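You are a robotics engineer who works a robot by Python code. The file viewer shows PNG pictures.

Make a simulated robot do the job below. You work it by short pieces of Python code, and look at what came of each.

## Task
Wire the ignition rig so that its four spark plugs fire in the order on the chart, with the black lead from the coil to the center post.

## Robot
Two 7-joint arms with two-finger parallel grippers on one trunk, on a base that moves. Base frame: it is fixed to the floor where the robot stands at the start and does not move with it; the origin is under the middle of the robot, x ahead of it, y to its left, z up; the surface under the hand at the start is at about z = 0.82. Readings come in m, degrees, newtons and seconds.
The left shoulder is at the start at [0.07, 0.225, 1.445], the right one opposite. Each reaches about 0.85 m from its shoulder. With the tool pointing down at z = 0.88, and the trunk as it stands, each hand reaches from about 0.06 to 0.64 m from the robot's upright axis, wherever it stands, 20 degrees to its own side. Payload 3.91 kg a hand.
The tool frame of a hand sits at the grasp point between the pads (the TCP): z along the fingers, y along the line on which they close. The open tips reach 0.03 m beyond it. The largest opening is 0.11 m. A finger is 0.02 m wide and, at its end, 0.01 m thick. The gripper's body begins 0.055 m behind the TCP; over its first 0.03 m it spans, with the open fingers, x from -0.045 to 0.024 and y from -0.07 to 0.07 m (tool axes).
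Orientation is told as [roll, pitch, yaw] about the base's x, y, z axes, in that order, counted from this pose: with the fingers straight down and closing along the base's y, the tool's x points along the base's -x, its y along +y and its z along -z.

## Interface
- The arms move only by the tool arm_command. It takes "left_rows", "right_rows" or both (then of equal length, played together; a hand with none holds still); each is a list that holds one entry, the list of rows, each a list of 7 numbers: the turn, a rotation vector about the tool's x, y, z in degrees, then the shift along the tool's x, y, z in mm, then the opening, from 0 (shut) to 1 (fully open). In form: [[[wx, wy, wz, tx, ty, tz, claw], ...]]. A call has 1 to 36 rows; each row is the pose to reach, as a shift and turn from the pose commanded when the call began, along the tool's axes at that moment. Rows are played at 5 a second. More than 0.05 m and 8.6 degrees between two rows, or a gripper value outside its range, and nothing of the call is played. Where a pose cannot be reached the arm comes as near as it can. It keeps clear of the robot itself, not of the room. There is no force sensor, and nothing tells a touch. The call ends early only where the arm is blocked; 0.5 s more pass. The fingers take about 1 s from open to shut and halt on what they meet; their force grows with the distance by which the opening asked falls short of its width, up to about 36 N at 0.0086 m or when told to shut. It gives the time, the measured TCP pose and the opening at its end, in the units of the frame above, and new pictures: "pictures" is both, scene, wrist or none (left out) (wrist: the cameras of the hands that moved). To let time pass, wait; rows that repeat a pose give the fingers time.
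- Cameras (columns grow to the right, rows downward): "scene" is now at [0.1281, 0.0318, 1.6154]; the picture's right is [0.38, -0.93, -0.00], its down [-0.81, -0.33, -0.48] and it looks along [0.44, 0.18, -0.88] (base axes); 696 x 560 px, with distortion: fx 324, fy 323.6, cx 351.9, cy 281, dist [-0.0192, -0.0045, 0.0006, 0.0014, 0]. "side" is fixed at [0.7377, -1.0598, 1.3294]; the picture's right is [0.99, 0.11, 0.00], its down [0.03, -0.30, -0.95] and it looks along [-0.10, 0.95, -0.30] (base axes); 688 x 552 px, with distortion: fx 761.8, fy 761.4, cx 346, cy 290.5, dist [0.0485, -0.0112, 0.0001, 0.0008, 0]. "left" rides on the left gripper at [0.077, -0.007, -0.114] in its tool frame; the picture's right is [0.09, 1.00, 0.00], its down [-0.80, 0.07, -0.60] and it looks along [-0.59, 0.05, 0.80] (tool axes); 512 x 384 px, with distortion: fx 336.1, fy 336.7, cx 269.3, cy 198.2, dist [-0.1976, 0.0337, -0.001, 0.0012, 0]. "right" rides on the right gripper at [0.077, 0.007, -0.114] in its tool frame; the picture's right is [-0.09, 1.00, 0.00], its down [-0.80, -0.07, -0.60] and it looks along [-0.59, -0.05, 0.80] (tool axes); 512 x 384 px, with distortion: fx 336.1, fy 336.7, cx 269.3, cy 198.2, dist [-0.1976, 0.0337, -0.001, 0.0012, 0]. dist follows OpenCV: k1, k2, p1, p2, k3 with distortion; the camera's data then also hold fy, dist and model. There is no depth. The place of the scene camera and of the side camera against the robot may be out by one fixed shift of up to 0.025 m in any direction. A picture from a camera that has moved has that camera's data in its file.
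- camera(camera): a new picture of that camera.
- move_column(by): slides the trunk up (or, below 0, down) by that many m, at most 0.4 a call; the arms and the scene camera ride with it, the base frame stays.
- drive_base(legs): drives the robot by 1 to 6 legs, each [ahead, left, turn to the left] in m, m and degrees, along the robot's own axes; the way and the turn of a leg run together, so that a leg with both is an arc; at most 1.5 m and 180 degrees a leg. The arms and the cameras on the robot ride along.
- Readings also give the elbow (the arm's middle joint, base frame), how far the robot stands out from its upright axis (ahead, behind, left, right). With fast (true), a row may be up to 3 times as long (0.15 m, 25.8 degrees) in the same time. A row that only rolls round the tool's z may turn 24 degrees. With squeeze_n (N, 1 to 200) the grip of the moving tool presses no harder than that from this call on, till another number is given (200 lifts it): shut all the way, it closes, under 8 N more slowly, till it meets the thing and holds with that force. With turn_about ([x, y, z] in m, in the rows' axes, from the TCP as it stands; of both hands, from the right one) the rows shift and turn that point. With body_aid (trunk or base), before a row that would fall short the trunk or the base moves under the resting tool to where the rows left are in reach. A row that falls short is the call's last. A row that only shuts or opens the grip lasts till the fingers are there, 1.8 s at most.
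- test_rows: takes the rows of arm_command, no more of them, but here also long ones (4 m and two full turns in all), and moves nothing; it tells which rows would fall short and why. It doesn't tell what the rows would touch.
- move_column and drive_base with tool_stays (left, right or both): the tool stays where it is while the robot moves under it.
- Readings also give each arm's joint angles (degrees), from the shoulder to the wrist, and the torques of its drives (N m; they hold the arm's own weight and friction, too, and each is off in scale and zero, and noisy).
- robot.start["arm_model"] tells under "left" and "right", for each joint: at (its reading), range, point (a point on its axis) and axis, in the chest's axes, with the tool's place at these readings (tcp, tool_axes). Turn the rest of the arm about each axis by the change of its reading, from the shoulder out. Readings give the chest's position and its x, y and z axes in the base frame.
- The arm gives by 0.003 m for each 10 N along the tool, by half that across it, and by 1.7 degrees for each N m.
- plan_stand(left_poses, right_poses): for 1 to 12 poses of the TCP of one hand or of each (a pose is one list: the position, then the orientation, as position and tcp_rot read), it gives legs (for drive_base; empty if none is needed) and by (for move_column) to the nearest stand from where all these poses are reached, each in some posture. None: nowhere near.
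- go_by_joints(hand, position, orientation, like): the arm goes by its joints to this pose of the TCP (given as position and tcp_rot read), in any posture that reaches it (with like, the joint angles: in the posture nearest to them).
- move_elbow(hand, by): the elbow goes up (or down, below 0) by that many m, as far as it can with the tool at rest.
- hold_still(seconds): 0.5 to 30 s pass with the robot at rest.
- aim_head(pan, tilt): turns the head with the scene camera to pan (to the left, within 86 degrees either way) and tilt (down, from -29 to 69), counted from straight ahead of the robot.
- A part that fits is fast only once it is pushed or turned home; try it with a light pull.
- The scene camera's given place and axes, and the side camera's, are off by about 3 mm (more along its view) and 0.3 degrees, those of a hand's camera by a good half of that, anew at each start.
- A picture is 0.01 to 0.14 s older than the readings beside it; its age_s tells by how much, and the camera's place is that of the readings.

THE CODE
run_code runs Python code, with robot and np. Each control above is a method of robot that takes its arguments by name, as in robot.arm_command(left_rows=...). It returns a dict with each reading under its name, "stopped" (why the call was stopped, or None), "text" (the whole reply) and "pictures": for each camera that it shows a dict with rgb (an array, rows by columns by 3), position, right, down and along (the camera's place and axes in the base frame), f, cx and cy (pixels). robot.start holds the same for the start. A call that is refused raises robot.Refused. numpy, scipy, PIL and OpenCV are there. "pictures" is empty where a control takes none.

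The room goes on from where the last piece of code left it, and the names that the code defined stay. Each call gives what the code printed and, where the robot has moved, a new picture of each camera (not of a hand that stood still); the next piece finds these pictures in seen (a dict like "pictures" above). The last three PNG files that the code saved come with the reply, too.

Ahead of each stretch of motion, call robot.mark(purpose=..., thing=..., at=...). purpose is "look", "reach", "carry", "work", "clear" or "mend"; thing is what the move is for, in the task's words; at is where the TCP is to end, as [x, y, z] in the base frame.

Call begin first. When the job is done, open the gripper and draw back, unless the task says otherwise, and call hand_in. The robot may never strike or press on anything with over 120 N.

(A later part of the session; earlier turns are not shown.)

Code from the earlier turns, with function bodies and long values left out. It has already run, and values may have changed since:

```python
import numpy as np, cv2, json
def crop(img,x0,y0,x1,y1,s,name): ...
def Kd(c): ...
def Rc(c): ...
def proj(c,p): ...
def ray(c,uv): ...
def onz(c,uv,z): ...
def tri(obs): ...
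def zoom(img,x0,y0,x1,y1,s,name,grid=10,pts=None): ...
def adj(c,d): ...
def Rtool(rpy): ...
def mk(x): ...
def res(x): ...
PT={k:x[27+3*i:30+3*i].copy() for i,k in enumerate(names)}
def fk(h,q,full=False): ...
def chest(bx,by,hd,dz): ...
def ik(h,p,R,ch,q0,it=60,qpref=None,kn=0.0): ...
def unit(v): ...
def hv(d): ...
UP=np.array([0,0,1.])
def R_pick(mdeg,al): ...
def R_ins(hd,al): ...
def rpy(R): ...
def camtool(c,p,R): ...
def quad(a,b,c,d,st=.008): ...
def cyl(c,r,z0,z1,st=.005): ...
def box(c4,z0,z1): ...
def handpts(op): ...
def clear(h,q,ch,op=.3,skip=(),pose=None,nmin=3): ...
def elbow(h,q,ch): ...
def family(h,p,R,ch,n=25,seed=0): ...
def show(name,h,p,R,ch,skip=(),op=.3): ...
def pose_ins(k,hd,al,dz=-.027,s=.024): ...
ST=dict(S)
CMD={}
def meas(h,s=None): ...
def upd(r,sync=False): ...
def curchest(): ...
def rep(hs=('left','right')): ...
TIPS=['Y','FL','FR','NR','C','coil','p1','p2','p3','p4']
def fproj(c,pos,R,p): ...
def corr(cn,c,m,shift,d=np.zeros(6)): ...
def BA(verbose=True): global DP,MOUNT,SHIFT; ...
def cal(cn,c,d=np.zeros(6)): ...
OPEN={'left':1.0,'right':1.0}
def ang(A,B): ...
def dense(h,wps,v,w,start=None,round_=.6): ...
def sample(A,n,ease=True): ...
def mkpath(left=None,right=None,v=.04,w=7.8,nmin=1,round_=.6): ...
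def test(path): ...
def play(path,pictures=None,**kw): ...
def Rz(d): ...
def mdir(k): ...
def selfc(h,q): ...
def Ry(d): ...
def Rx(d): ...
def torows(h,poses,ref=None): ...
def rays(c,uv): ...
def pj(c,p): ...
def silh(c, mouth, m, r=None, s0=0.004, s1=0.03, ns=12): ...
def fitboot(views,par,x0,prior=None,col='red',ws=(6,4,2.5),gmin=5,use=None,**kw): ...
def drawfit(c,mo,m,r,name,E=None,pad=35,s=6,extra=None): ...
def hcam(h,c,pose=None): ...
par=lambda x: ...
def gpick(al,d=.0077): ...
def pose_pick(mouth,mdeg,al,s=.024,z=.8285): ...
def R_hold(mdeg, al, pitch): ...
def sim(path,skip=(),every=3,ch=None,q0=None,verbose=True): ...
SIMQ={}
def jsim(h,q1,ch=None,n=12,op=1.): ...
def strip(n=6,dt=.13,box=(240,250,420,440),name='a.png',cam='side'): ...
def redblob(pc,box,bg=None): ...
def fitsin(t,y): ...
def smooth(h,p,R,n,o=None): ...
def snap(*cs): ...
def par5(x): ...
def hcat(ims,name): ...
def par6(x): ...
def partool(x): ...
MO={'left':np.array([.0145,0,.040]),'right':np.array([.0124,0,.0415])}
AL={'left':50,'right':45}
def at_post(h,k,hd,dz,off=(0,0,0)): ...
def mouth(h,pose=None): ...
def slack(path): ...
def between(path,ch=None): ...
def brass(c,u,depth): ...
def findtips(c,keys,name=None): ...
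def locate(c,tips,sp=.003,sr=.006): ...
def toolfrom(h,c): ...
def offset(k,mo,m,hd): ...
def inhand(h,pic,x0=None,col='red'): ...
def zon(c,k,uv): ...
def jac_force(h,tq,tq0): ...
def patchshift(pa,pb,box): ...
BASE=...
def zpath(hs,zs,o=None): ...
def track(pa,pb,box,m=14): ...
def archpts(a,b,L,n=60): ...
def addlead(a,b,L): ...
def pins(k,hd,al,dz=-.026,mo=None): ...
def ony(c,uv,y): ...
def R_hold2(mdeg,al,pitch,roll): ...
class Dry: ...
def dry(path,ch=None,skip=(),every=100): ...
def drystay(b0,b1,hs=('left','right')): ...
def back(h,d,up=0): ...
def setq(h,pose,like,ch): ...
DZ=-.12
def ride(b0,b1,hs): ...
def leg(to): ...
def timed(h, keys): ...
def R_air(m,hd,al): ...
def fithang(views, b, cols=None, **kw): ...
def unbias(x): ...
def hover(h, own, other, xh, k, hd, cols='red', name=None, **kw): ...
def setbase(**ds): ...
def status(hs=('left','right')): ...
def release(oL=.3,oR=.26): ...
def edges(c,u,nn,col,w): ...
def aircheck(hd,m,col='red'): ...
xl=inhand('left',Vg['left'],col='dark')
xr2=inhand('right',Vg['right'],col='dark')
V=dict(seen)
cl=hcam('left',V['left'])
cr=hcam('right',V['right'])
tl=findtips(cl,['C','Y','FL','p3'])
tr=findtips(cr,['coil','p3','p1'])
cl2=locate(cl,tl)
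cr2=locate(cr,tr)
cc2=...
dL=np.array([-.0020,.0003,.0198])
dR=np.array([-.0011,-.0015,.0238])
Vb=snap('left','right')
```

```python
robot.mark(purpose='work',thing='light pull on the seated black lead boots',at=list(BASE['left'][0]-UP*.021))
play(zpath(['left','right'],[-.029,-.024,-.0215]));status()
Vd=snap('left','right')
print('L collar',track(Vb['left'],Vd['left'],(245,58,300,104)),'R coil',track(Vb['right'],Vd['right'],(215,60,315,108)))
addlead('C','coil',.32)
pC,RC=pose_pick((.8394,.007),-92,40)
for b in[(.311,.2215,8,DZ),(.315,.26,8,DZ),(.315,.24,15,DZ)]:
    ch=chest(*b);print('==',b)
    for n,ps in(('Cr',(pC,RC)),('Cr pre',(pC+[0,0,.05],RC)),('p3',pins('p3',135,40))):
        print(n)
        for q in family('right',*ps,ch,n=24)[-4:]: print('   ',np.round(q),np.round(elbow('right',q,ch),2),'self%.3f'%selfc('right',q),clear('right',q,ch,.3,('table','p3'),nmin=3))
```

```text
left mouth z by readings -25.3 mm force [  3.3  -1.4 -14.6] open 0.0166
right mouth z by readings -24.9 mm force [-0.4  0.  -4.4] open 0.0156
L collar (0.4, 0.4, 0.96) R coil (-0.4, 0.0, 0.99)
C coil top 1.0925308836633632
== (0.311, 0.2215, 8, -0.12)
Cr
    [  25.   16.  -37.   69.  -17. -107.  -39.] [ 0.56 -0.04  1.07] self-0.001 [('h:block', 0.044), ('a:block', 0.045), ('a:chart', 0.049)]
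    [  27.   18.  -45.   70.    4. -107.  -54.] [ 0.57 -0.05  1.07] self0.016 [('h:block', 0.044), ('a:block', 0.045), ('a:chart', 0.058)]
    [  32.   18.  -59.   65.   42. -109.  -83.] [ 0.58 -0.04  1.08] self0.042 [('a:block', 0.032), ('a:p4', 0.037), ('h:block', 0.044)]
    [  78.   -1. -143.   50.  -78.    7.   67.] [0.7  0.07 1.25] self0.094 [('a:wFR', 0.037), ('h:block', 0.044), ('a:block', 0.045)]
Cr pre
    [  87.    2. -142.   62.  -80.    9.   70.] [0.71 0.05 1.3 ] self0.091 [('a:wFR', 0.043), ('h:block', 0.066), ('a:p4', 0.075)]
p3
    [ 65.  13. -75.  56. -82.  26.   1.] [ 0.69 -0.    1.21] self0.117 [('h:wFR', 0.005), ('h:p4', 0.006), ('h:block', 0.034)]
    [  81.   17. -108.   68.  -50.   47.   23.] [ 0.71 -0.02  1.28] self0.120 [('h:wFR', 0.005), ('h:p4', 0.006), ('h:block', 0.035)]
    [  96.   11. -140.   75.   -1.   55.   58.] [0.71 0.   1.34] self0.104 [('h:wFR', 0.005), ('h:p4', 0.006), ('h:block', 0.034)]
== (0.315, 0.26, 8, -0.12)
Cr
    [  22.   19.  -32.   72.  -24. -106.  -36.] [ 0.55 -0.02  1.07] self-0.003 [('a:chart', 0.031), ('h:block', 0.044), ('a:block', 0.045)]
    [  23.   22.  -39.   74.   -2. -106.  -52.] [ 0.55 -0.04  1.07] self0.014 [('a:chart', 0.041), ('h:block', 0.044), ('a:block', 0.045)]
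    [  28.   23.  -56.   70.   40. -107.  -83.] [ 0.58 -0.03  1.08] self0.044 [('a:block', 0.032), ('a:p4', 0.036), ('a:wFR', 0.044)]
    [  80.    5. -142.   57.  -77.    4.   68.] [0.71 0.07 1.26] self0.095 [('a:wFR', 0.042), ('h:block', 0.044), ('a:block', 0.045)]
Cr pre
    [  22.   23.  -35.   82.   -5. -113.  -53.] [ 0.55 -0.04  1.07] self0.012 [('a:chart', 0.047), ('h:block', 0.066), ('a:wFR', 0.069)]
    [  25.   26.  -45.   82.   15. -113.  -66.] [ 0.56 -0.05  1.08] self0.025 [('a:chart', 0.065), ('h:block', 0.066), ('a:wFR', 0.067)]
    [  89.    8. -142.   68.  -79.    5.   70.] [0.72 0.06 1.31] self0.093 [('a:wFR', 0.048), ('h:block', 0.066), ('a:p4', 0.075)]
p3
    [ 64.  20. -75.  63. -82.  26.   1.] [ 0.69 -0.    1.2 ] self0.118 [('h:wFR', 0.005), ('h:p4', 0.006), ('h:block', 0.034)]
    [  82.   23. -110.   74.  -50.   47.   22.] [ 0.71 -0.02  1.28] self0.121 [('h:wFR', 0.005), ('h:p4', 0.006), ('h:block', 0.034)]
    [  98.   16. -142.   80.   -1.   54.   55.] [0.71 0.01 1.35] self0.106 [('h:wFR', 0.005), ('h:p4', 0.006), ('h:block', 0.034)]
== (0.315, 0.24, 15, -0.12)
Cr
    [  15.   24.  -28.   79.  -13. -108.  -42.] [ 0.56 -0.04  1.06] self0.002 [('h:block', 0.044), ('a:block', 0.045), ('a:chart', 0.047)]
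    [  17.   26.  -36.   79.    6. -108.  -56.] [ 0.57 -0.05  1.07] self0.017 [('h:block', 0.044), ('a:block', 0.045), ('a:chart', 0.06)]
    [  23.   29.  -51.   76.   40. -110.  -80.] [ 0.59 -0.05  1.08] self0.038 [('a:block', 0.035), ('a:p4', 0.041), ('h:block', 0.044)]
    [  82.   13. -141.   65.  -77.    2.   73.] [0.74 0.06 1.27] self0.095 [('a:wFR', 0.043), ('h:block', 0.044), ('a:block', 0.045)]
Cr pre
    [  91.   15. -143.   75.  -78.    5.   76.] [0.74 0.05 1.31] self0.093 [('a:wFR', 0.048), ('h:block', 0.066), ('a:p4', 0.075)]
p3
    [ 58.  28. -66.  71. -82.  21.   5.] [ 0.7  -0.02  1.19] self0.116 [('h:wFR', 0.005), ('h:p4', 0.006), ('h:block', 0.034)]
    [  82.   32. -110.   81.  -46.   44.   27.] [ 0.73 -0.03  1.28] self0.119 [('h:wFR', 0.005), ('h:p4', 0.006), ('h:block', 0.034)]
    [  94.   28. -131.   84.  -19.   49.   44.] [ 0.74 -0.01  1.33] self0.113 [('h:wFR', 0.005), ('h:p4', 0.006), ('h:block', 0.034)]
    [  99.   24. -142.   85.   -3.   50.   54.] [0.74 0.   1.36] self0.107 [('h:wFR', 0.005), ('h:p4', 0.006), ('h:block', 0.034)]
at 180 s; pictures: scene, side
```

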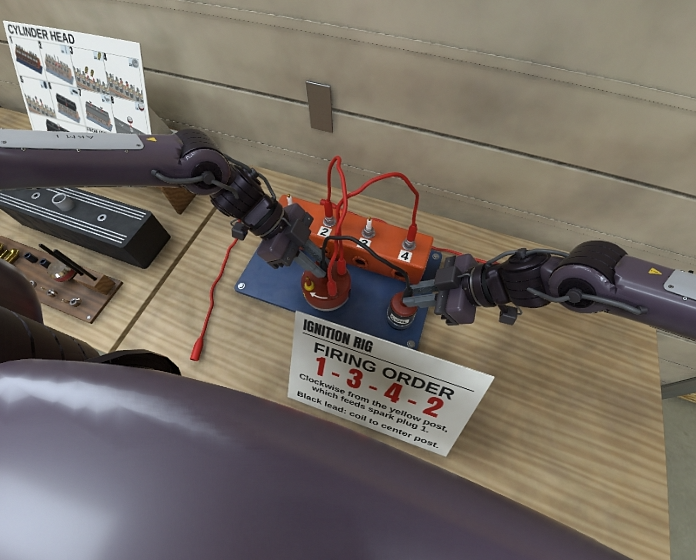

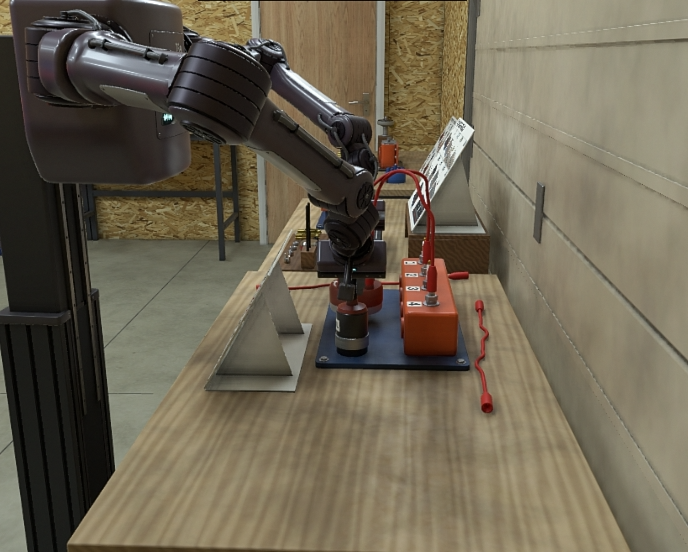

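```python
BC=(.192,.1765,0,DZ);BI=(.313,.25,10,DZ);chI=chest(*BI)
ALC=40;pC,RC=pose_pick((.8394,.007),-92,ALC)
with Dry():
    dry(release(.24,.3),skip=('C','coil','cap','wC'))
    pathA=mkpath(left=[back('left',.06),(np.array([.585,.47,1.15]),R_ins(-75,50),.3),(np.array([.58,.36,1.22]),R_ins(-58,50),.42),(np.array([.62,.13,1.18]),R_ins(-45,50),.42)],
                right=[back('right',.06),(np.array([.78,0.0,1.02]),R_hold(-92,ALC,35),.38)],v=.034)
    dry(pathA,skip=('C','coil','cap','wC'),every=4);between(pathA)
    drystay(BC,BI)
    dry(mkpath(right=[(pC+[0,0,.05],RC,.38)],v=.03,w=6.5),chI,every=2)
    dry(mkpath(right=[(pC,RC,.3)]),chI,('table',))
    pathL={'right':timed('right',[(3,pC+[.003,-.005,.05],RC),(11,[.865,-.07,1.17],R_hold2(-85,ALC,0,25)),(23,[.865,-.06,1.255],R_hold2(-78,ALC,0,25)),(42,[.89,-.07,1.45],R_hold2(-15,ALC,0,5))])}
    dry(pathL,chI,('table',),every=4)
    Ra=R_ins(-50,50);dry(mkpath(left=[(np.array([.76,-.02,1.06]),Ra,.42)]),chI,every=2)
    AL['right']=ALC;a=np.radians(ALC);MO['right']=gpick(ALC)+.024*np.array([np.cos(a),0,np.sin(a)]);OPEN['left']=OPEN['right']=.15
    hl=at_post('left','FL',-72,.02);hr=at_post('right','p3',146,.02)
    pathB=mkpath(left=[(np.array([.71,.10,1.18]),R_ins(-52,50)),(np.array([.645,.28,1.25]),R_ins(-60,50)),(np.array([.615,.45,1.21]),R_ins(-70,50)),(hl[0]+[-.005,.018,.055],hl[1]),hl],
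             right=[(np.array([.85,.05,1.36]),R_hold(-25,ALC,45)),(np.array([.79,.26,1.25]),R_ins(146,ALC)),(hr[0]+[.01,.005,.09],hr[1]),hr],v=.032,w=6.5)
    dry(pathB,chI,every=3);between(pathB,chI);slack(pathB)
    for hd in(-45,-60,-72,-90,-105): print(hd,clear('left',None,chI,.22,('FL',),at_post('left','FL',hd,-.025),5))
    for hd in(135,146,155): print(hd,clear('right',None,chI,.26,('p3',),at_post('right','p3',hd,-.025),4))
```

```text
-145.  111.  -82.   -6.   52.] e0.038 [ 0.57 -0.13  1.52] [('h:wall', 0.103), ('a:wall', 0.154)]
r 25 [ 0.867 -0.061  1.286] [ 155.   43. -145.  111.  -82.   -5.   48.] e0.036 [ 0.57 -0.13  1.52] [('h:wall', 0.102), ('a:wall', 0.157)]
r 26 [ 0.868 -0.061  1.298] [ 157.   44. -145.  111.  -82.   -5.   43.] e0.033 [ 0.56 -0.14  1.53] [('h:wall', 0.101), ('a:wall', 0.16)]
r 27 [ 0.869 -0.062  1.311] [ 159.   45. -145.  111.  -82.   -4.   38.] e0.029 [ 0.55 -0.14  1.53] [('h:wall', 0.099), ('a:wall', 0.164)]
r 28 [ 0.871 -0.062  1.324] [ 162.   46. -145.  111.  -82.   -4.   32.] e0.025 [ 0.54 -0.15  1.53] [('h:wall', 0.096), ('a:wall', 0.169)]
r 29 [ 0.873 -0.063  1.338] [ 164.   47. -145.  110.  -82.   -3.   25.] e0.020 [ 0.53 -0.16  1.53] [('h:wall', 0.094), ('a:wall', 0.173)]
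r 30 [ 0.875 -0.064  1.352] [ 167.   48. -145.  110.  -82.   -1.   18.] e0.015 [ 0.52 -0.16  1.52] [('h:wall', 0.092), ('a:wall', 0.178)]
r 31 [ 0.877 -0.065  1.365] [ 168.   48. -145.  108.  -82.    0.   11.] e0.011 [ 0.52 -0.16  1.52] [('h:wall', 0.09), ('a:wall', 0.178)]
r 32 [ 0.878 -0.065  1.379] [ 168.   50. -143.  106.  -82.    1.    3.] e0.014 [ 0.52 -0.17  1.52] [('h:wall', 0.088), ('a:wall', 0.175)]
r 33 [ 0.88  -0.066  1.392] [ 168.   51. -142.  103.  -82.    3.   -4.] e0.016 [ 0.52 -0.17  1.52] [('h:wall', 0.087), ('a:wall', 0.174)]
r 34 [ 0.882 -0.067  1.404] [ 168.   51. -140.  101.  -82.    4.  -11.] e0.018 [ 0.52 -0.17  1.51] [('h:wall', 0.086), ('a:wall', 0.172)]
r 35 [ 0.884 -0.068  1.415] [ 168.   52. -139.   98.  -82.    6.  -18.] e0.018 [ 0.52 -0.17  1.51] [('h:wall', 0.085), ('a:wall', 0.171)]
r 36 [ 0.886 -0.068  1.425] [ 168.   52. -138.   96.  -82.    8.  -24.] e0.019 [ 0.52 -0.17  1.51] [('h:wall', 0.084), ('a:wall', 0.169)]
r 37 [ 0.887 -0.069  1.433] [ 168.   51. -138.   94.  -82.   10.  -29.] e0.019 [ 0.52 -0.17  1.51] [('h:wall', 0.083), ('a:wall', 0.168)]
r 38 [ 0.888 -0.069  1.44 ] [ 168.   51. -137.   92.  -82.   11.  -33.] e0.019 [ 0.52 -0.17  1.52] [('h:wall', 0.083), ('a:wall', 0.167)]
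r 39 [ 0.889 -0.07   1.446] [ 168.   51. -137.   90.  -82.   13.  -36.] e0.019 [ 0.52 -0.17  1.52] [('h:wall', 0.083), ('a:wall', 0.165)]
r 40 [ 0.89  -0.07   1.449] [ 168.   50. -137.   89.  -82.   14.  -38.] e0.019 [ 0.52 -0.17  1.52] [('h:wall', 0.083), ('a:wall', 0.165)]
r 41 [ 0.89 -0.07  1.45] [ 168.   50. -137.   89.  -82.   14.  -38.] e0.019 [ 0.52 -0.17  1.52] [('h:wall', 0.083), ('a:wall', 0.165)]
right worst ('a:wFR', 0.04, 0) self 0.087
l 0 [0.627 0.122 1.174] [117.  -3. -91. 123. -61. -17. 164.] e0.000 [0.61 0.5  1.46] [('h:wFR', 0.121), ('h:wC', 0.129)]
l 2 [0.668 0.078 1.138] [112.  -9. -98. 110. -53. -19. 153.] e0.000 [0.62 0.46 1.44] [('h:wC', 0.105), ('h:wFR', 0.124)]
l 4 [0.712 0.032 1.102] [ 107.  -17. -104.   94.  -46.  -17.  143.] e0.000 [0.63 0.43 1.41] [('h:wC', 0.098), ('h:wFR', 0.137)]
l 6 [ 0.753 -0.012  1.066] [ 84. -21. -95.  74. -50. -25. 116.] e0.000 [0.63 0.41 1.3 ] [('a:wNR', 0.083), ('a:wFR', 0.091)]
l 7 [ 0.76 -0.02  1.06] [ 66. -21. -80.  70. -53. -40.  95.] e0.001 [0.61 0.4  1.22] [('a:wNR', 0.015), ('a:wFR', 0.042)]
left worst ('a:wNR', 0.015, 7) self 0.094
l 0 [ 0.757 -0.013  1.067] [ 66. -20. -79.  72. -55. -40.  96.] e0.000 [0.62 0.41 1.22] [('a:wNR', 0.016), ('a:wFR', 0.045)]
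l 3 [0.731 0.049 1.129] [ 68. -11. -70.  90. -74. -43. 108.] e0.000 [0.63 0.45 1.22] [('a:wNR', 0.034), ('a:wFR', 0.079)]
l 6 [0.704 0.118 1.186] [ 79.  -0. -68. 107. -82. -29. 124.] e0.000 [0.64 0.52 1.28] [('h:wFR', 0.1), ('a:wNR', 0.11)]
l 9 [0.674 0.201 1.219] [ 85.  17. -63. 125. -82. -15. 127.] e0.000 [0.62 0.6  1.31] [('h:wFR', 0.089), ('h:wNR', 0.121)]
l 12 [0.645 0.285 1.246] [ 85.  36. -53. 137. -82.   2. 122.] e0.000 [0.57 0.69 1.32] [('h:wFR', 0.07), ('h:wNR', 0.125)]
l 15 [0.628 0.375 1.228] [ 67.  56. -35. 142. -82.  15. 101.] e0.004 [0.47 0.75 1.27] [('h:wNR', 0.056), ('h:wFR', 0.082)]
l 16 [0.623 0.405 1.221] [ 58.  62. -26. 142. -82.  20.  93.] e0.005 [0.43 0.76 1.26] [('h:wNR', 0.048), ('h:wFR', 0.096)]
l 17 [0.618 0.433 1.212] [ 46.  67. -16. 142. -82.  23.  85.] e0.002 [0.4  0.77 1.26] [('h:wNR', 0.055), ('h:wFR', 0.112)]
l 18 [0.616 0.447 1.192] [ 34.  69.  -8. 142. -81.  22.  78.] e0.000 [0.37 0.77 1.25] [('h:wNR', 0.05), ('h:wFR', 0.113)]
l 21 [0.619 0.442 1.1  ] [ 14.  67. -10. 139. -74.   7.  63.] e0.000 [0.34 0.76 1.22] [('h:wNR', 0.05), ('h:wC', 0.061)]
l 24 [0.624 0.424 1.011] [  7.  60. -22. 131. -67.  -6.  48.] e0.000 [0.34 0.74 1.17] [('h:wC', 0.021), ('h:C', 0.022)]
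l 25 [0.625 0.421 1.001] [  6.  59. -23. 129. -66.  -8.  47.] e0.000 [0.34 0.74 1.17] [('h:C', 0.014), ('h:wC', 0.018)]
left worst ('h:C', 0.014, 25) self 0.082
r 0 [ 0.888 -0.065  1.446] [ 168.   48. -139.   88.  -82.   17.  -37.] e0.018 [ 0.52 -0.16  1.53] [('h:wall', 0.088), ('a:wall', 0.161)]
r 1 [ 0.884 -0.051  1.435] [ 168.   43. -142.   87.  -82.   24.  -35.] e0.015 [ 0.52 -0.14  1.54] [('h:wall', 0.094), ('a:wall', 0.154)]
r 2 [ 0.878 -0.035  1.424] [ 168.   40. -145.   87.  -82.   31.  -33.] e0.009 [ 0.52 -0.13  1.55] [('h:wall', 0.092), ('a:wall', 0.15)]
r 3 [ 0.873 -0.019  1.412] [ 167.   38. -145.   88.  -82.   35.  -30.] e0.015 [ 0.52 -0.12  1.56] [('h:wall', 0.081), ('a:wall', 0.145)]
r 4 [ 0.868 -0.004  1.4  ] [ 164.   36. -145.   88.  -82.   40.  -27.] e0.022 [ 0.53 -0.11  1.56] [('h:wall', 0.071), ('a:wall', 0.135)]
r 5 [0.863 0.012 1.389] [ 162.   34. -145.   87.  -82.   45.  -25.] e0.028 [ 0.54 -0.1   1.56] [('h:wall', 0.061), ('a:wall', 0.125)]
r 6 [0.858 0.027 1.377] [ 160.   32. -145.   87.  -82.   49.  -23.] e0.034 [ 0.55 -0.09  1.56] [('h:wall', 0.053), ('a:wall', 0.116)]
r 7 [0.852 0.044 1.365] [ 157.   30. -145.   87.  -82.   54.  -21.] e0.037 [ 0.56 -0.08  1.56] [('h:wall', 0.045), ('a:wall', 0.107)]
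r 8 [0.846 0.065 1.353] [ 155.   28. -145.   86.  -82.   60.  -19.] e0.035 [ 0.57 -0.07  1.56] [('h:wall', 0.04), ('a:wall', 0.097)]
r 9 [0.839 0.089 1.34 ] [ 152.   25. -145.   84.  -82.   66.  -18.] e0.029 [ 0.58 -0.05  1.56] [('h:wall', 0.039), ('a:wall', 0.087)]
r 10 [0.832 0.114 1.326] [ 149.   23. -145.   82.  -82.   72.  -17.] e0.021 [ 0.6  -0.04  1.56] [('h:wall', 0.038), ('a:wall', 0.075)]
r 11 [0.824 0.139 1.313] [ 146.   20. -145.   80.  -82.   78.  -17.] e0.014 [ 0.61 -0.02  1.55] [('h:wall', 0.039), ('a:wall', 0.062)]
r 12 [0.817 0.165 1.3  ] [ 142.   17. -145.   77.  -82.   84.  -17.] e0.006 [ 0.62 -0.01  1.54] [('h:wall', 0.04), ('a:wall', 0.05)]
r 15 [0.796 0.24  1.26 ] [ 126.   20. -128.   73.  -82.   85.   -5.] e0.000 [ 0.67 -0.    1.49] [('a:wall', 0.03), ('h:wall', 0.052)]
r 18 [0.784 0.289 1.193] [ 108.   23. -109.   73.  -79.   69.    6.] e0.000 [ 0.71 -0.01  1.41] [('a:wall', 0.032), ('h:wFR', 0.049)]
r 21 [0.776 0.326 1.114] [  97.   19. -106.   71.  -71.   60.   11.] e0.000 [0.72 0.01 1.36] [('a:wall', 0.038), ('h:wFR', 0.052)]
r 24 [0.767 0.327 1.03 ] [  88.   18. -108.   68.  -65.   55.    9.] e0.000 [0.72 0.02 1.31] [('h:wFR', 0.015), ('h:p3', 0.034)]
r 25 [0.766 0.326 1.02 ] [  87.   18. -109.   68.  -64.   55.    9.] e0.000 [0.72 0.02 1.31] [('h:wFR', 0.014), ('h:p3', 0.025)]
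right worst ('h:wFR', 0.014, 25) self 0.111
arm to arm [0.17 0.15 0.15 0.16 0.18 0.18 0.16 0.16 0.16 0.17 0.15 0.13 0.12]
neck distance [0.37 0.34 0.31 0.29 0.26 0.24 0.22 0.21 0.2  0.19 0.19 0.18 0.18 0.18 0.18 0.18 0.19 0.2  0.19 0.18 0.17 0.16 0.16 0.15 0.14 0.14]
-45 [('h:C', 0.002), ('h:Y', 0.011), ('h:wC', 0.018), ('h:cap', 0.021), ('h:FR', 0.022)]
-60 [('h:C', 0.005), ('h:Y', 0.013), ('h:cap', 0.021), ('h:wC', 0.024), ('h:FR', 0.027)]
-72 [('h:C', 0.004), ('h:Y', 0.017), ('h:cap', 0.021), ('h:wC', 0.029), ('h:FR', 0.031)]
-90 [('h:C', 0.008), ('h:cap', 0.021), ('h:Y', 0.024), ('h:FR', 0.034), ('h:wC', 0.036)]
-105 [('h:C', 0.014), ('h:cap', 0.021), ('h:Y', 0.024), ('h:FR', 0.03), ('h:p2', 0.036)]
135 [('h:wFR', 0.005), ('h:p4', 0.007), ('h:block', 0.035), ('h:p2', 0.065)]
146 [('h:wFR', 0.016), ('h:p4', 0.021), ('h:block', 0.035), ('h:p2', 0.062)]
155 [('h:wFR', 0.023), ('h:p4', 0.033), ('h:block', 0.035), ('h:p2', 0.061)]
at 180 s; pictures: none, as the robot has not moved
```

```python
def sim(path,skip=(),every=3,ch=None,q0=None,verbose=True):
    ch=ch or curchest();out={}
    for h,ps in path.items():
        q=np.array(q0[h] if q0 else ST[h+'_joint angles'],float);worst=('',9,0);wa=('',9,0);smin=9;Q=[];emax=(0,0)
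        for i,(p,R,o) in enumerate(ps):
            q,e=ik(h,p,R,ch,q,30);c=clear(h,q,ch,round(o,1),skip,(p,R),40);smin=min(smin,selfc(h,q));Q.append(q)
            hh=[x_ for x_ in c if x_[0][0]=='h'][0];aa=[x_ for x_ in c if x_[0][0]=='a'][0]
            if hh[1]<worst[1]:worst=(*hh,i)
            if aa[1]<wa[1]:wa=(*aa,i)
            if e>emax[0]:emax=(round(float(e),3),i)
            if verbose and ((i%every==0 and i) or i==len(ps)-1): print('  ',h[0],i,np.round(p,3),np.round(q),'e%.3f'%e,np.round(elbow(h,q,ch),2),c[:2])
        print(h,'worst',worst,wa,'self',round(smin,3),'err',emax);out[h]=q;SIMQ[h]=Q
    return out
def trial(BI,hold,Rhold,hd3=146,hang=(.77,-.05,1.06),BM=None):
  chI=chest(*BI)
  with Dry():
    dry(release(.24,.3),skip=('C','coil','cap','wC'))
    pathA=mkpath(left=[back('left',.06),(np.array([.585,.47,1.15]),R_ins(-75,50),.3),(np.array([.58,.36,1.22]),R_ins(-58,50),.42),(np.array([.64,.14,1.18]),R_ins(-50,50),.42)],
                right=[back('right',.06),(np.array([.78,0.0,1.02]),R_hold(-92,ALC,35),.38)],v=.034)
    dry(pathA,skip=('C','coil','cap','wC'))
    drystay(BC,BI)
    dry(mkpath(right=[(pC+[0,0,.05],RC,.38)],v=.03,w=6.5),chI)
    dry(mkpath(right=[(pC,RC,.3)]),chI,('table',))
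    dry({'right':timed('right',[(3,pC+[.003,-.01,.05],RC),(13,[.865,-.16,1.13],R_hold2(-75,ALC,-10,30))])},chI,('table',),every=4)
    if BM: drystay(BI,BM);chI=chest(*BM)
    dry({'right':timed('right',[(5,[.87,-.15,1.2],R_hold2(-70,ALC,-15,33)),(17,[.87,-.11,1.275],R_hold2(-60,ALC,-18,35)),(36,hold,Rhold)])},chI,every=9)
    Ra=R_ins(-58,50);dry(mkpath(left=[(np.array(hang),Ra,.42)]),chI)
    AL['right']=ALC;a=np.radians(ALC);MO['right']=gpick(ALC)+.024*np.array([np.cos(a),0,np.sin(a)]);OPEN['left']=OPEN['right']=.15
    hl=at_post('left','FL',-90,.02);hr=at_post('right','p3',hd3,.02)
    pathB=mkpath(left=[(np.array([.71,.10,1.17]),R_ins(-62,50)),(np.array([.655,.28,1.24]),R_ins(-72,50)),(np.array([.625,.45,1.20]),R_ins(-88,50)),(hl[0]+[-.002,.018,.055],hl[1]),hl],
             right=[(np.array([.83,-.02,1.32]),R_hold2(-25,ALC,20,15)),(np.array([.79,.16,1.25]),R_hold(-33,ALC,65)),(np.array([.78,.30,1.21]),R_ins(hd3,ALC)),(hr[0]+[.005,.005,.07],hr[1]),hr],v=.032,w=6.5)
    dry(pathB,chI,every=5);between(pathB,chI);slack(pathB)
trial((.32,.27,0,DZ),[.88,-.08,1.46],R_hold2(-20,ALC,-20,25))
```

```text
l 1 [0.606 0.393 0.971] [  91.   73. -120.  108.  -37.   23.   40.] e0.000 [0.36 0.68 1.32] [('h:FR', 0.007), ('h:NR', 0.008)]
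left worst ('h:FR', 0.007, 1) ('a:wNR', 0.088, 0) self 0.112 err (0.0, 1)
   r 1 [0.617 0.188 0.965] [  85.   37. -117.  103.  -23.   14.   60.] e0.000 [ 0.51 -0.22  1.3 ] [('h:coilb', 0.022), ('h:chart', 0.064)]
right worst ('h:coilb', 0.022, 0) ('a:chart', 0.098, 0) self 0.106 err (0.0, 1)
   l 18 [0.64 0.14 1.18] [ 112.   35. -100.  123.  -51.   -9.  130.] e0.000 [0.5  0.55 1.42] [('h:wFR', 0.1), ('h:wNR', 0.148)]
left worst ('h:FL', 0.012, 0) ('a:wNR', 0.093, 0) self 0.097 err (0.0, 18)
   r 18 [0.78 0.   1.02] [ 107.   15. -133.   69.  -63.   25.   57.] e0.000 [ 0.55 -0.11  1.4 ] [('a:wall', 0.167), ('h:table', 0.169)]
right worst ('h:coilb', 0.026, 0) ('a:chart', 0.1, 0) self 0.106 err (0.0, 18)
stay left [117.   8. -92. 129. -63. -17. 164.] 0.0 [0.66 0.51 1.46] ('h:wFR', 0.1)
stay right [ 118.   43. -137.  107.  -64.   10.   59.] 0.0 [ 0.6  -0.15  1.42] ('a:wall', 0.167)
   r 6 [0.841 0.043 0.9  ] [  88.   -3. -145.   60.  -78.    9.   66.] e0.000 [0.69 0.07 1.3 ] [('a:wFR', 0.043), ('h:table', 0.051)]
right worst ('h:table', 0.051, 6) ('a:wFR', 0.043, 6) self 0.095 err (0.0, 6)
   r 1 [0.841 0.043 0.85 ] [  78.   -6. -145.   47.  -77.    6.   62.] e0.000 [0.68 0.08 1.25] [('a:wFR', 0.038), ('h:block', 0.044)]
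right worst ('h:block', 0.044, 1) ('a:wFR', 0.038, 1) self 0.096 err (0.0, 1)
right max step 0.041 5.5
   r 4 [0.848 0.006 0.948] [  96.    6. -141.   72.  -80.    1.   66.] e0.000 [0.69 0.02 1.34] [('a:wFR', 0.076), ('h:wall', 0.094)]
   r 8 [ 0.859 -0.097  1.067] [ 118.   29. -145.  102.  -76.  -23.   65.] e0.000 [ 0.64 -0.09  1.44] [('h:wall', 0.109), ('a:wall', 0.158)]
   r 12 [ 0.865 -0.16   1.13 ] [ 128.   51. -145.  110.  -71.  -42.   48.] e0.000 [ 0.56 -0.18  1.44] [('h:wall', 0.107), ('a:wall', 0.192)]
right worst ('h:block', 0.05, 0) ('a:wFR', 0.041, 0) self 0.069 err (0.0, 12)
right max step 0.019 2.8
   r 9 [ 0.87  -0.134  1.235] [ 144.   56. -144.  119.  -73.  -44.   37.] e0.000 [ 0.51 -0.2   1.46] [('h:wall', 0.1), ('a:wall', 0.216)]
   r 18 [ 0.87  -0.106  1.293] [ 153.   61. -141.  123.  -70.  -40.   24.] e0.000 [ 0.48 -0.21  1.46] [('h:wall', 0.098), ('a:wall', 0.232)]
   r 27 [ 0.876 -0.087  1.404] [ 166.   70. -134.  117.  -63.  -18.  -13.] e0.000 [ 0.43 -0.23  1.43] [('h:wall', 0.093), ('a:wall', 0.246)]
   r 35 [ 0.88 -0.08  1.46] [ 168.   68. -131.  107.  -61.   -2.  -27.] e0.000 [ 0.43 -0.23  1.45] [('h:wall', 0.091), ('a:wall', 0.244)]
right worst ('h:wall', 0.091, 30) ('a:wall', 0.193, 0) self 0.065 err (0.0, 35)
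   l 7 [ 0.77 -0.05  1.06] [  95.  -21. -107.   69.  -40.  -11.  123.] e0.000 [0.66 0.37 1.34] [('a:wFR', 0.114), ('a:wNR', 0.126)]
left worst ('h:wC', 0.097, 2) ('a:wFR', 0.114, 7) self 0.106 err (0.0, 7)
   l 5 [0.719 0.078 1.153] [106.   6. -98. 108. -49. -13. 131.] e0.000 [0.68 0.51 1.41] [('h:wFR', 0.081), ('h:wC', 0.112)]
   l 10 [0.675 0.216 1.215] [113.  37. -91. 134. -52.   1. 126.] e0.000 [0.62 0.66 1.43] [('h:wFR', 0.077), ('h:wNR', 0.102)]
   l 15 [0.64  0.363 1.22 ] [ 59.  61. -28. 142. -82.  21.  92.] e0.010 [0.53 0.75 1.26] [('h:wNR', 0.056), ('h:wFR', 0.064)]
   l 20 [0.626 0.445 1.133] [ -2.  71.  15. 141. -81.  23.  56.] e0.000 [0.41 0.78 1.23] [('h:wNR', 0.044), ('h:wFR', 0.083)]
   l 25 [0.63  0.421 1.001] [ -5.  62. -10. 130. -71.   1.  36.] e0.000 [0.4  0.76 1.18] [('h:C', 0.015), ('h:wC', 0.019)]
left worst ('h:C', 0.015, 25) ('a:wNR', 0.095, 25) self 0.081 err (0.01, 16)
   r 5 [ 0.84  -0.031  1.347] [ 159.   54. -131.  106.  -75.   19.  -12.] e0.000 [ 0.47 -0.19  1.5 ] [('h:wall', 0.135), ('a:wall', 0.209)]
   r 10 [0.809 0.074 1.283] [ 144.   35. -127.   95.  -79.   46.   -5.] e0.000 [ 0.55 -0.12  1.52] [('h:wall', 0.097), ('a:wall', 0.138)]
   r 15 [0.787 0.207 1.237] [ 126.   16. -123.   77.  -80.   72.   -3.] e0.000 [ 0.63 -0.02  1.49] [('a:wall', 0.066), ('h:wall', 0.069)]
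   r 20 [0.776 0.315 1.152] [ 104.    5. -113.   63.  -74.   72.    4.] e0.000 [0.68 0.03 1.39] [('a:wall', 0.039), ('h:wFR', 0.046)]
   r 25 [0.766 0.326 1.02 ] [  89.    2. -115.   57.  -66.   63.    3.] e0.000 [0.69 0.05 1.31] [('h:wFR', 0.014), ('h:p3', 0.025)]
right worst ('h:wFR', 0.014, 25) ('a:wall', 0.038, 19) self 0.102 err (0.0, 25)
arm to arm [0.2  0.18 0.17 0.16 0.16 0.16 0.16 0.16 0.16 0.16 0.14 0.12 0.11]
neck distance [0.37 0.34 0.3  0.27 0.24 0.21 0.19 0.18 0.18 0.17 0.17 0.17 0.17 0.17 0.17 0.18 0.18 0.18 0.18 0.18 0.17 0.16 0.15 0.15 0.14 0.14]
at 180 s; pictures: none, as the robot has not moved
```

```python
robot.mark(purpose='clear',thing='black lead',at=[float(v) for v in back('left',.06)[0]])
r=play(release(.24,.3))
print(r['text'][:1500] if isinstance(r,dict) else r)
print(OPEN, CMD)
```

```text
True
{'left': 0.24, 'right': 0.3} {'left': (array([0.6061, 0.3934, 0.9708]), array([[-0.0534,  0.9976,  0.0448],
       [ 0.7642,  0.0698, -0.6412],
       [-0.6428, -0.    , -0.766 ]])), 'right': (array([0.6171, 0.1877, 0.9653]), array([[ 0.0616, -0.9962, -0.0616],
       [-0.7044, -0.0872,  0.7044],
       [-0.7071,  0.    , -0.7071]]))}
at 182 s; pictures: scene, right, left, side
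```

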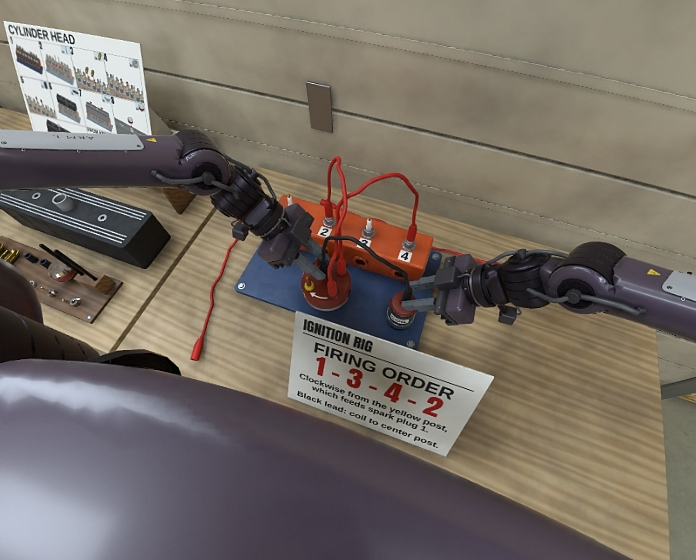

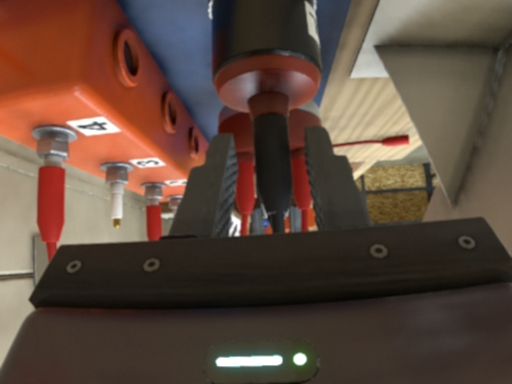

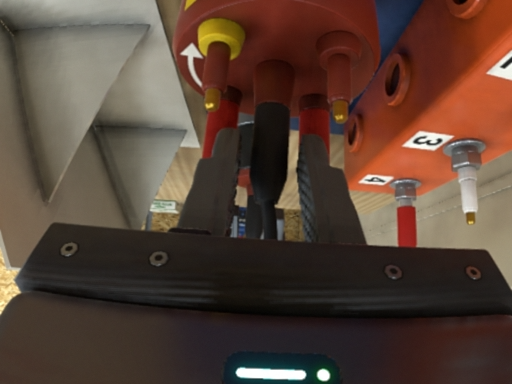

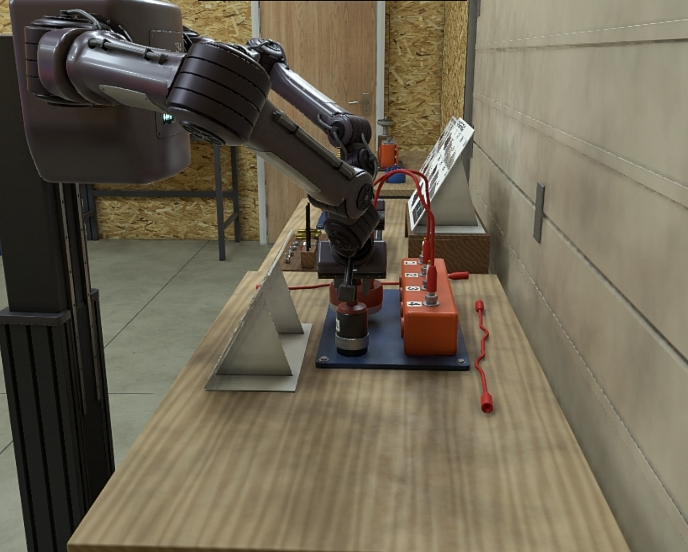

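```python
def trial2(BI,hold,Rhold,hd3=146,hang=(.77,-.05,1.06),hdF=-95):
  chI=chest(*BI)
  with Dry():
    pathA=mkpath(left=[back('left',.06),(np.array([.585,.47,1.15]),R_ins(-75,50),.3),(np.array([.58,.36,1.22]),R_ins(-58,50),.42),(np.array([.64,.14,1.18]),R_ins(-50,50),.42)],
                right=[back('right',.06),(np.array([.78,0.0,1.02]),R_hold(-92,ALC,35),.38)],v=.034)
    dry(pathA,skip=('C','coil','cap','wC'),every=3);between(pathA)
    drystay(BC,BI)
    dry(mkpath(right=[(pC+[0,0,.05],RC,.38)],v=.03,w=6.5),chI)
    dry(mkpath(right=[(pC,RC,.3)]),chI,('table',))
    dry({'right':timed('right',[(3,pC+[.003,-.01,.05],RC),(13,[.865,-.16,1.13],R_hold2(-75,ALC,-10,30))])},chI,('table',),every=4)
    dry({'right':timed('right',[(5,[.87,-.15,1.2],R_hold2(-70,ALC,-15,33)),(17,[.87,-.11,1.275],R_hold2(-60,ALC,-18,35)),(36,hold,Rhold)])},chI,every=9)
    Ra=R_ins(-58,50);dry(mkpath(left=[(np.array(hang),Ra,.42)]),chI)
    AL['right']=ALC;a=np.radians(ALC);MO['right']=gpick(ALC)+.024*np.array([np.cos(a),0,np.sin(a)]);OPEN['left']=OPEN['right']=.15
    hl=at_post('left','FL',hdF,.02);hr=at_post('right','p3',hd3,.02)
    pathB=mkpath(left=[(np.array([.73,.10,1.17]),R_ins(-62,50)),(np.array([.70,.28,1.245]),R_ins(-78,50)),(np.array([.665,.46,1.21]),R_ins(-92,50)),(hl[0]+[.002,.02,.06],hl[1]),hl],
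             right=[(np.array([.84,-.03,1.32]),R_hold2(-25,ALC,20,15)),(np.array([.80,.13,1.25]),R_hold(-33,ALC,65)),(np.array([.785,.29,1.21]),R_ins(hd3,ALC)),(hr[0]+[.005,.005,.07],hr[1]),hr],v=.032,w=6.5)
    dry(pathB,chI,every=3);between(pathB,chI);slack(pathB)
BI=(.32,.27,0,-.12)
trial2(BI,np.array([.88,-.08,1.46]),R_hold2(-20,40,-20,25))
```

```text
l 3 [0.598 0.444 1.059] [ 103.   86. -115.  113.  -55.   29.   40.] e0.000 [0.3  0.69 1.33] [('h:wNR', 0.061), ('h:wFR', 0.072)]
   l 6 [0.586 0.461 1.147] [ 113.   95. -105.  120.  -68.   31.   50.] e0.000 [0.26 0.7  1.32] [('h:wNR', 0.065), ('h:wFR', 0.114)]
   l 9 [0.581 0.388 1.202] [ 119.   92. -100.  134.  -64.   24.   81.] e0.000 [0.27 0.7  1.33] [('h:wNR', 0.043), ('h:wFR', 0.088)]
   l 12 [0.596 0.3   1.209] [ 119.   75. -100.  138.  -56.   10.  106.] e0.000 [0.35 0.68 1.37] [('h:wFR', 0.058), ('h:wNR', 0.082)]
   l 15 [0.621 0.209 1.192] [ 115.   52. -101.  132.  -51.   -3.  121.] e0.000 [0.44 0.62 1.41] [('h:wFR', 0.08), ('h:wNR', 0.121)]
   l 18 [0.64 0.14 1.18] [ 112.   35. -101.  123.  -51.   -9.  129.] e0.000 [0.5  0.55 1.42] [('h:wFR', 0.1), ('h:wNR', 0.148)]
left worst ('h:FL', 0.012, 0) ('a:wNR', 0.093, 0) self 0.097 err (0.0, 18)
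   r 3 [0.623 0.151 0.999] [  91.   43. -117.  106.  -27.   17.   60.] e0.000 [ 0.49 -0.25  1.32] [('h:coilb', 0.058), ('h:chart', 0.069)]
   r 6 [0.65  0.119 1.01 ] [  97.   42. -118.  104.  -35.   19.   62.] e0.000 [ 0.49 -0.24  1.34] [('h:coilb', 0.084), ('h:chart', 0.095)]
   r 9 [0.684 0.087 1.013] [ 102.   37. -120.   97.  -44.   20.   62.] e0.000 [ 0.51 -0.22  1.37] [('h:coilb', 0.11), ('h:block', 0.114)]
   r 12 [0.719 0.056 1.015] [ 105.   30. -123.   89.  -52.   21.   62.] e0.000 [ 0.52 -0.19  1.39] [('h:block', 0.144), ('h:coilb', 0.148)]
   r 15 [0.754 0.024 1.018] [ 107.   22. -128.   78.  -59.   23.   59.] e0.000 [ 0.54 -0.15  1.4 ] [('h:table', 0.167), ('a:wall', 0.192)]
   r 18 [0.78 0.   1.02] [ 106.   14. -133.   69.  -63.   25.   56.] e0.000 [ 0.55 -0.11  1.4 ] [('a:wall', 0.167), ('h:table', 0.169)]
right worst ('h:coilb', 0.026, 0) ('a:chart', 0.1, 0) self 0.106 err (0.0, 18)
arm to arm [0.16 0.22 0.27 0.32 0.3  0.27 0.23 0.18 0.14 0.1 ]
stay left [117.   8. -92. 129. -63. -17. 164.] 0.0 [0.66 0.51 1.46] ('h:wFR', 0.1)
stay right [ 118.   43. -137.  107.  -64.   10.   59.] 0.0 [ 0.6  -0.15  1.42] ('a:wall', 0.167)
   r 6 [0.841 0.043 0.9  ] [  88.   -3. -145.   60.  -78.    9.   66.] e0.000 [0.69 0.07 1.3 ] [('a:wFR', 0.043), ('h:table', 0.051)]
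right worst ('h:table', 0.051, 6) ('a:wFR', 0.043, 6) self 0.095 err (0.0, 6)
   r 1 [0.841 0.043 0.85 ] [  78.   -6. -145.   47.  -77.    6.   62.] e0.000 [0.68 0.08 1.25] [('a:wFR', 0.038), ('h:block', 0.044)]
right worst ('h:block', 0.044, 1) ('a:wFR', 0.038, 1) self 0.096 err (0.0, 1)
right max step 0.041 5.5
   r 4 [0.848 0.006 0.948] [  96.    6. -141.   72.  -80.    1.   66.] e0.000 [0.69 0.02 1.34] [('a:wFR', 0.076), ('h:wall', 0.094)]
   r 8 [ 0.859 -0.097  1.067] [ 118.   29. -145.  102.  -76.  -23.   65.] e0.000 [ 0.64 -0.09  1.44] [('h:wall', 0.109), ('a:wall', 0.158)]
   r 12 [ 0.865 -0.16   1.13 ] [ 128.   51. -145.  110.  -71.  -42.   48.] e0.000 [ 0.56 -0.18  1.44] [('h:wall', 0.107), ('a:wall', 0.192)]
right worst ('h:block', 0.05, 0) ('a:wFR', 0.041, 0) self 0.069 err (0.0, 12)
right max step 0.019 2.8
   r 9 [ 0.87  -0.134  1.235] [ 144.   56. -144.  119.  -73.  -44.   37.] e0.000 [ 0.51 -0.2   1.46] [('h:wall', 0.1), ('a:wall', 0.216)]
   r 18 [ 0.87  -0.106  1.293] [ 153.   61. -141.  123.  -70.  -40.   24.] e0.000 [ 0.48 -0.21  1.46] [('h:wall', 0.098), ('a:wall', 0.232)]
   r 27 [ 0.876 -0.087  1.404] [ 166.   70. -134.  117.  -63.  -18.  -13.] e0.000 [ 0.43 -0.23  1.43] [('h:wall', 0.093), ('a:wall', 0.246)]
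   r 35 [ 0.88 -0.08  1.46] [ 168.   68. -131.  107.  -61.   -2.  -27.] e0.000 [ 0.43 -0.23  1.45] [('h:wall', 0.091), ('a:wall', 0.244)]
right worst ('h:wall', 0.091, 30) ('a:wall', 0.193, 0) self 0.065 err (0.0, 35)
   l 7 [ 0.77 -0.05  1.06] [  95.  -21. -107.   69.  -40.  -11.  123.] e0.000 [0.66 0.37 1.34] [('a:wFR', 0.114), ('a:wNR', 0.126)]
left worst ('h:wC', 0.097, 2) ('a:wFR', 0.114, 7) self 0.106 err (0.0, 7)
   l 3 [0.749 0.029 1.118] [ 102.   -4. -102.   94.  -45.  -13.  127.] e0.000 [0.68 0.46 1.39] [('h:wFR', 0.1), ('h:wC', 0.12)]
   l 6 [0.73  0.104 1.17 ] [108.  12. -97. 111. -49.  -9. 128.] e0.000 [0.67 0.54 1.42] [('h:wFR', 0.065), ('h:wC', 0.12)]
   l 9 [0.715 0.188 1.207] [112.  31. -94. 123. -49.   1. 119.] e0.000 [0.64 0.63 1.42] [('h:wFR', 0.08), ('h:wNR', 0.103)]
   l 12 [0.701 0.273 1.24 ] [115.  51. -92. 131. -51.  17. 107.] e0.000 [0.58 0.71 1.41] [('h:wFR', 0.061), ('h:wNR', 0.117)]
   l 15 [0.684 0.362 1.229] [116.  70. -95. 135. -55.  30.  88.] e0.000 [0.5  0.77 1.38] [('h:wFR', 0.065), ('h:wNR', 0.067)]
   l 18 [0.666 0.447 1.208] [117.  85. -98. 133. -66.  39.  63.] e0.000 [0.43 0.79 1.35] [('h:wNR', 0.047), ('h:wFR', 0.114)]
   l 21 [0.648 0.45  1.128] [ 109.   88. -106.  136.  -61.   30.   52.] e0.000 [0.42 0.79 1.33] [('h:wNR', 0.039), ('h:wFR', 0.086)]
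   l 24 [0.633 0.433 1.038] [  97.   84. -117.  133.  -48.   17.   44.] e0.000 [0.44 0.79 1.32] [('h:wC', 0.036), ('h:wNR', 0.036)]
   l 26 [0.632 0.421 1.001] [  92.   79. -120.  130.  -41.   13.   42.] e0.000 [0.47 0.79 1.32] [('h:C', 0.016), ('h:wC', 0.02)]
left worst ('h:C', 0.016, 26) ('a:wNR', 0.09, 26) self 0.096 err (0.0, 26)
   r 3 [ 0.86  -0.055  1.391] [ 163.   59. -131.  106.  -71.   10.  -18.] e0.000 [ 0.45 -0.21  1.48] [('h:wall', 0.111), ('a:wall', 0.223)]
   r 6 [ 0.842 -0.031  1.328] [ 156.   52. -132.  102.  -76.   23.  -13.] e0.000 [ 0.48 -0.18  1.5 ] [('h:wall', 0.132), ('a:wall', 0.19)]
   r 9 [0.825 0.029 1.294] [ 147.   40. -129.   95.  -79.   40.  -10.] e0.000 [ 0.53 -0.14  1.52] [('h:wall', 0.099), ('a:wall', 0.146)]
   r 12 [0.809 0.095 1.265] [ 138.   28. -129.   85.  -82.   58.  -11.] e0.000 [ 0.58 -0.08  1.52] [('h:wall', 0.074), ('a:wall', 0.1)]
   r 15 [0.796 0.172 1.239] [ 129.   16. -129.   76.  -82.   74.  -10.] e0.000 [ 0.63 -0.02  1.5 ] [('h:wall', 0.063), ('a:wall', 0.063)]
   r 18 [0.788 0.262 1.216] [ 118.    7. -123.   66.  -79.   82.   -4.] e0.000 [0.66 0.02 1.46] [('a:wall', 0.038), ('h:wall', 0.06)]
   r 21 [0.778 0.311 1.149] [ 104.    5. -113.   61.  -77.   72.    0.] e0.000 [0.68 0.04 1.39] [('a:wall', 0.037), ('h:wFR', 0.04)]
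   r 24 [0.769 0.329 1.059] [  92.    3. -112.   58.  -71.   64.    2.] e0.000 [0.69 0.05 1.33] [('h:wFR', 0.021), ('a:wall', 0.045)]
   r 26 [0.766 0.326 1.02 ] [  88.    2. -114.   55.  -69.   62.    1.] e0.000 [0.69 0.05 1.31] [('h:wFR', 0.014), ('h:p3', 0.026)]
right worst ('h:wFR', 0.014, 26) ('a:wall', 0.034, 19) self 0.102 err (0.0, 26)
arm to arm [0.2  0.19 0.18 0.17 0.16 0.16 0.16 0.17 0.17 0.16 0.14 0.12 0.12 0.11]
neck distance [0.37 0.34 0.3  0.27 0.24 0.21 0.2  0.18 0.18 0.17 0.17 0.17 0.17 0.18 0.18 0.18 0.19 0.19 0.19 0.18 0.17 0.16 0.15 0.15 0.14 0.14 0.14]
at 182 s; pictures: none, as the robot has not moved
```

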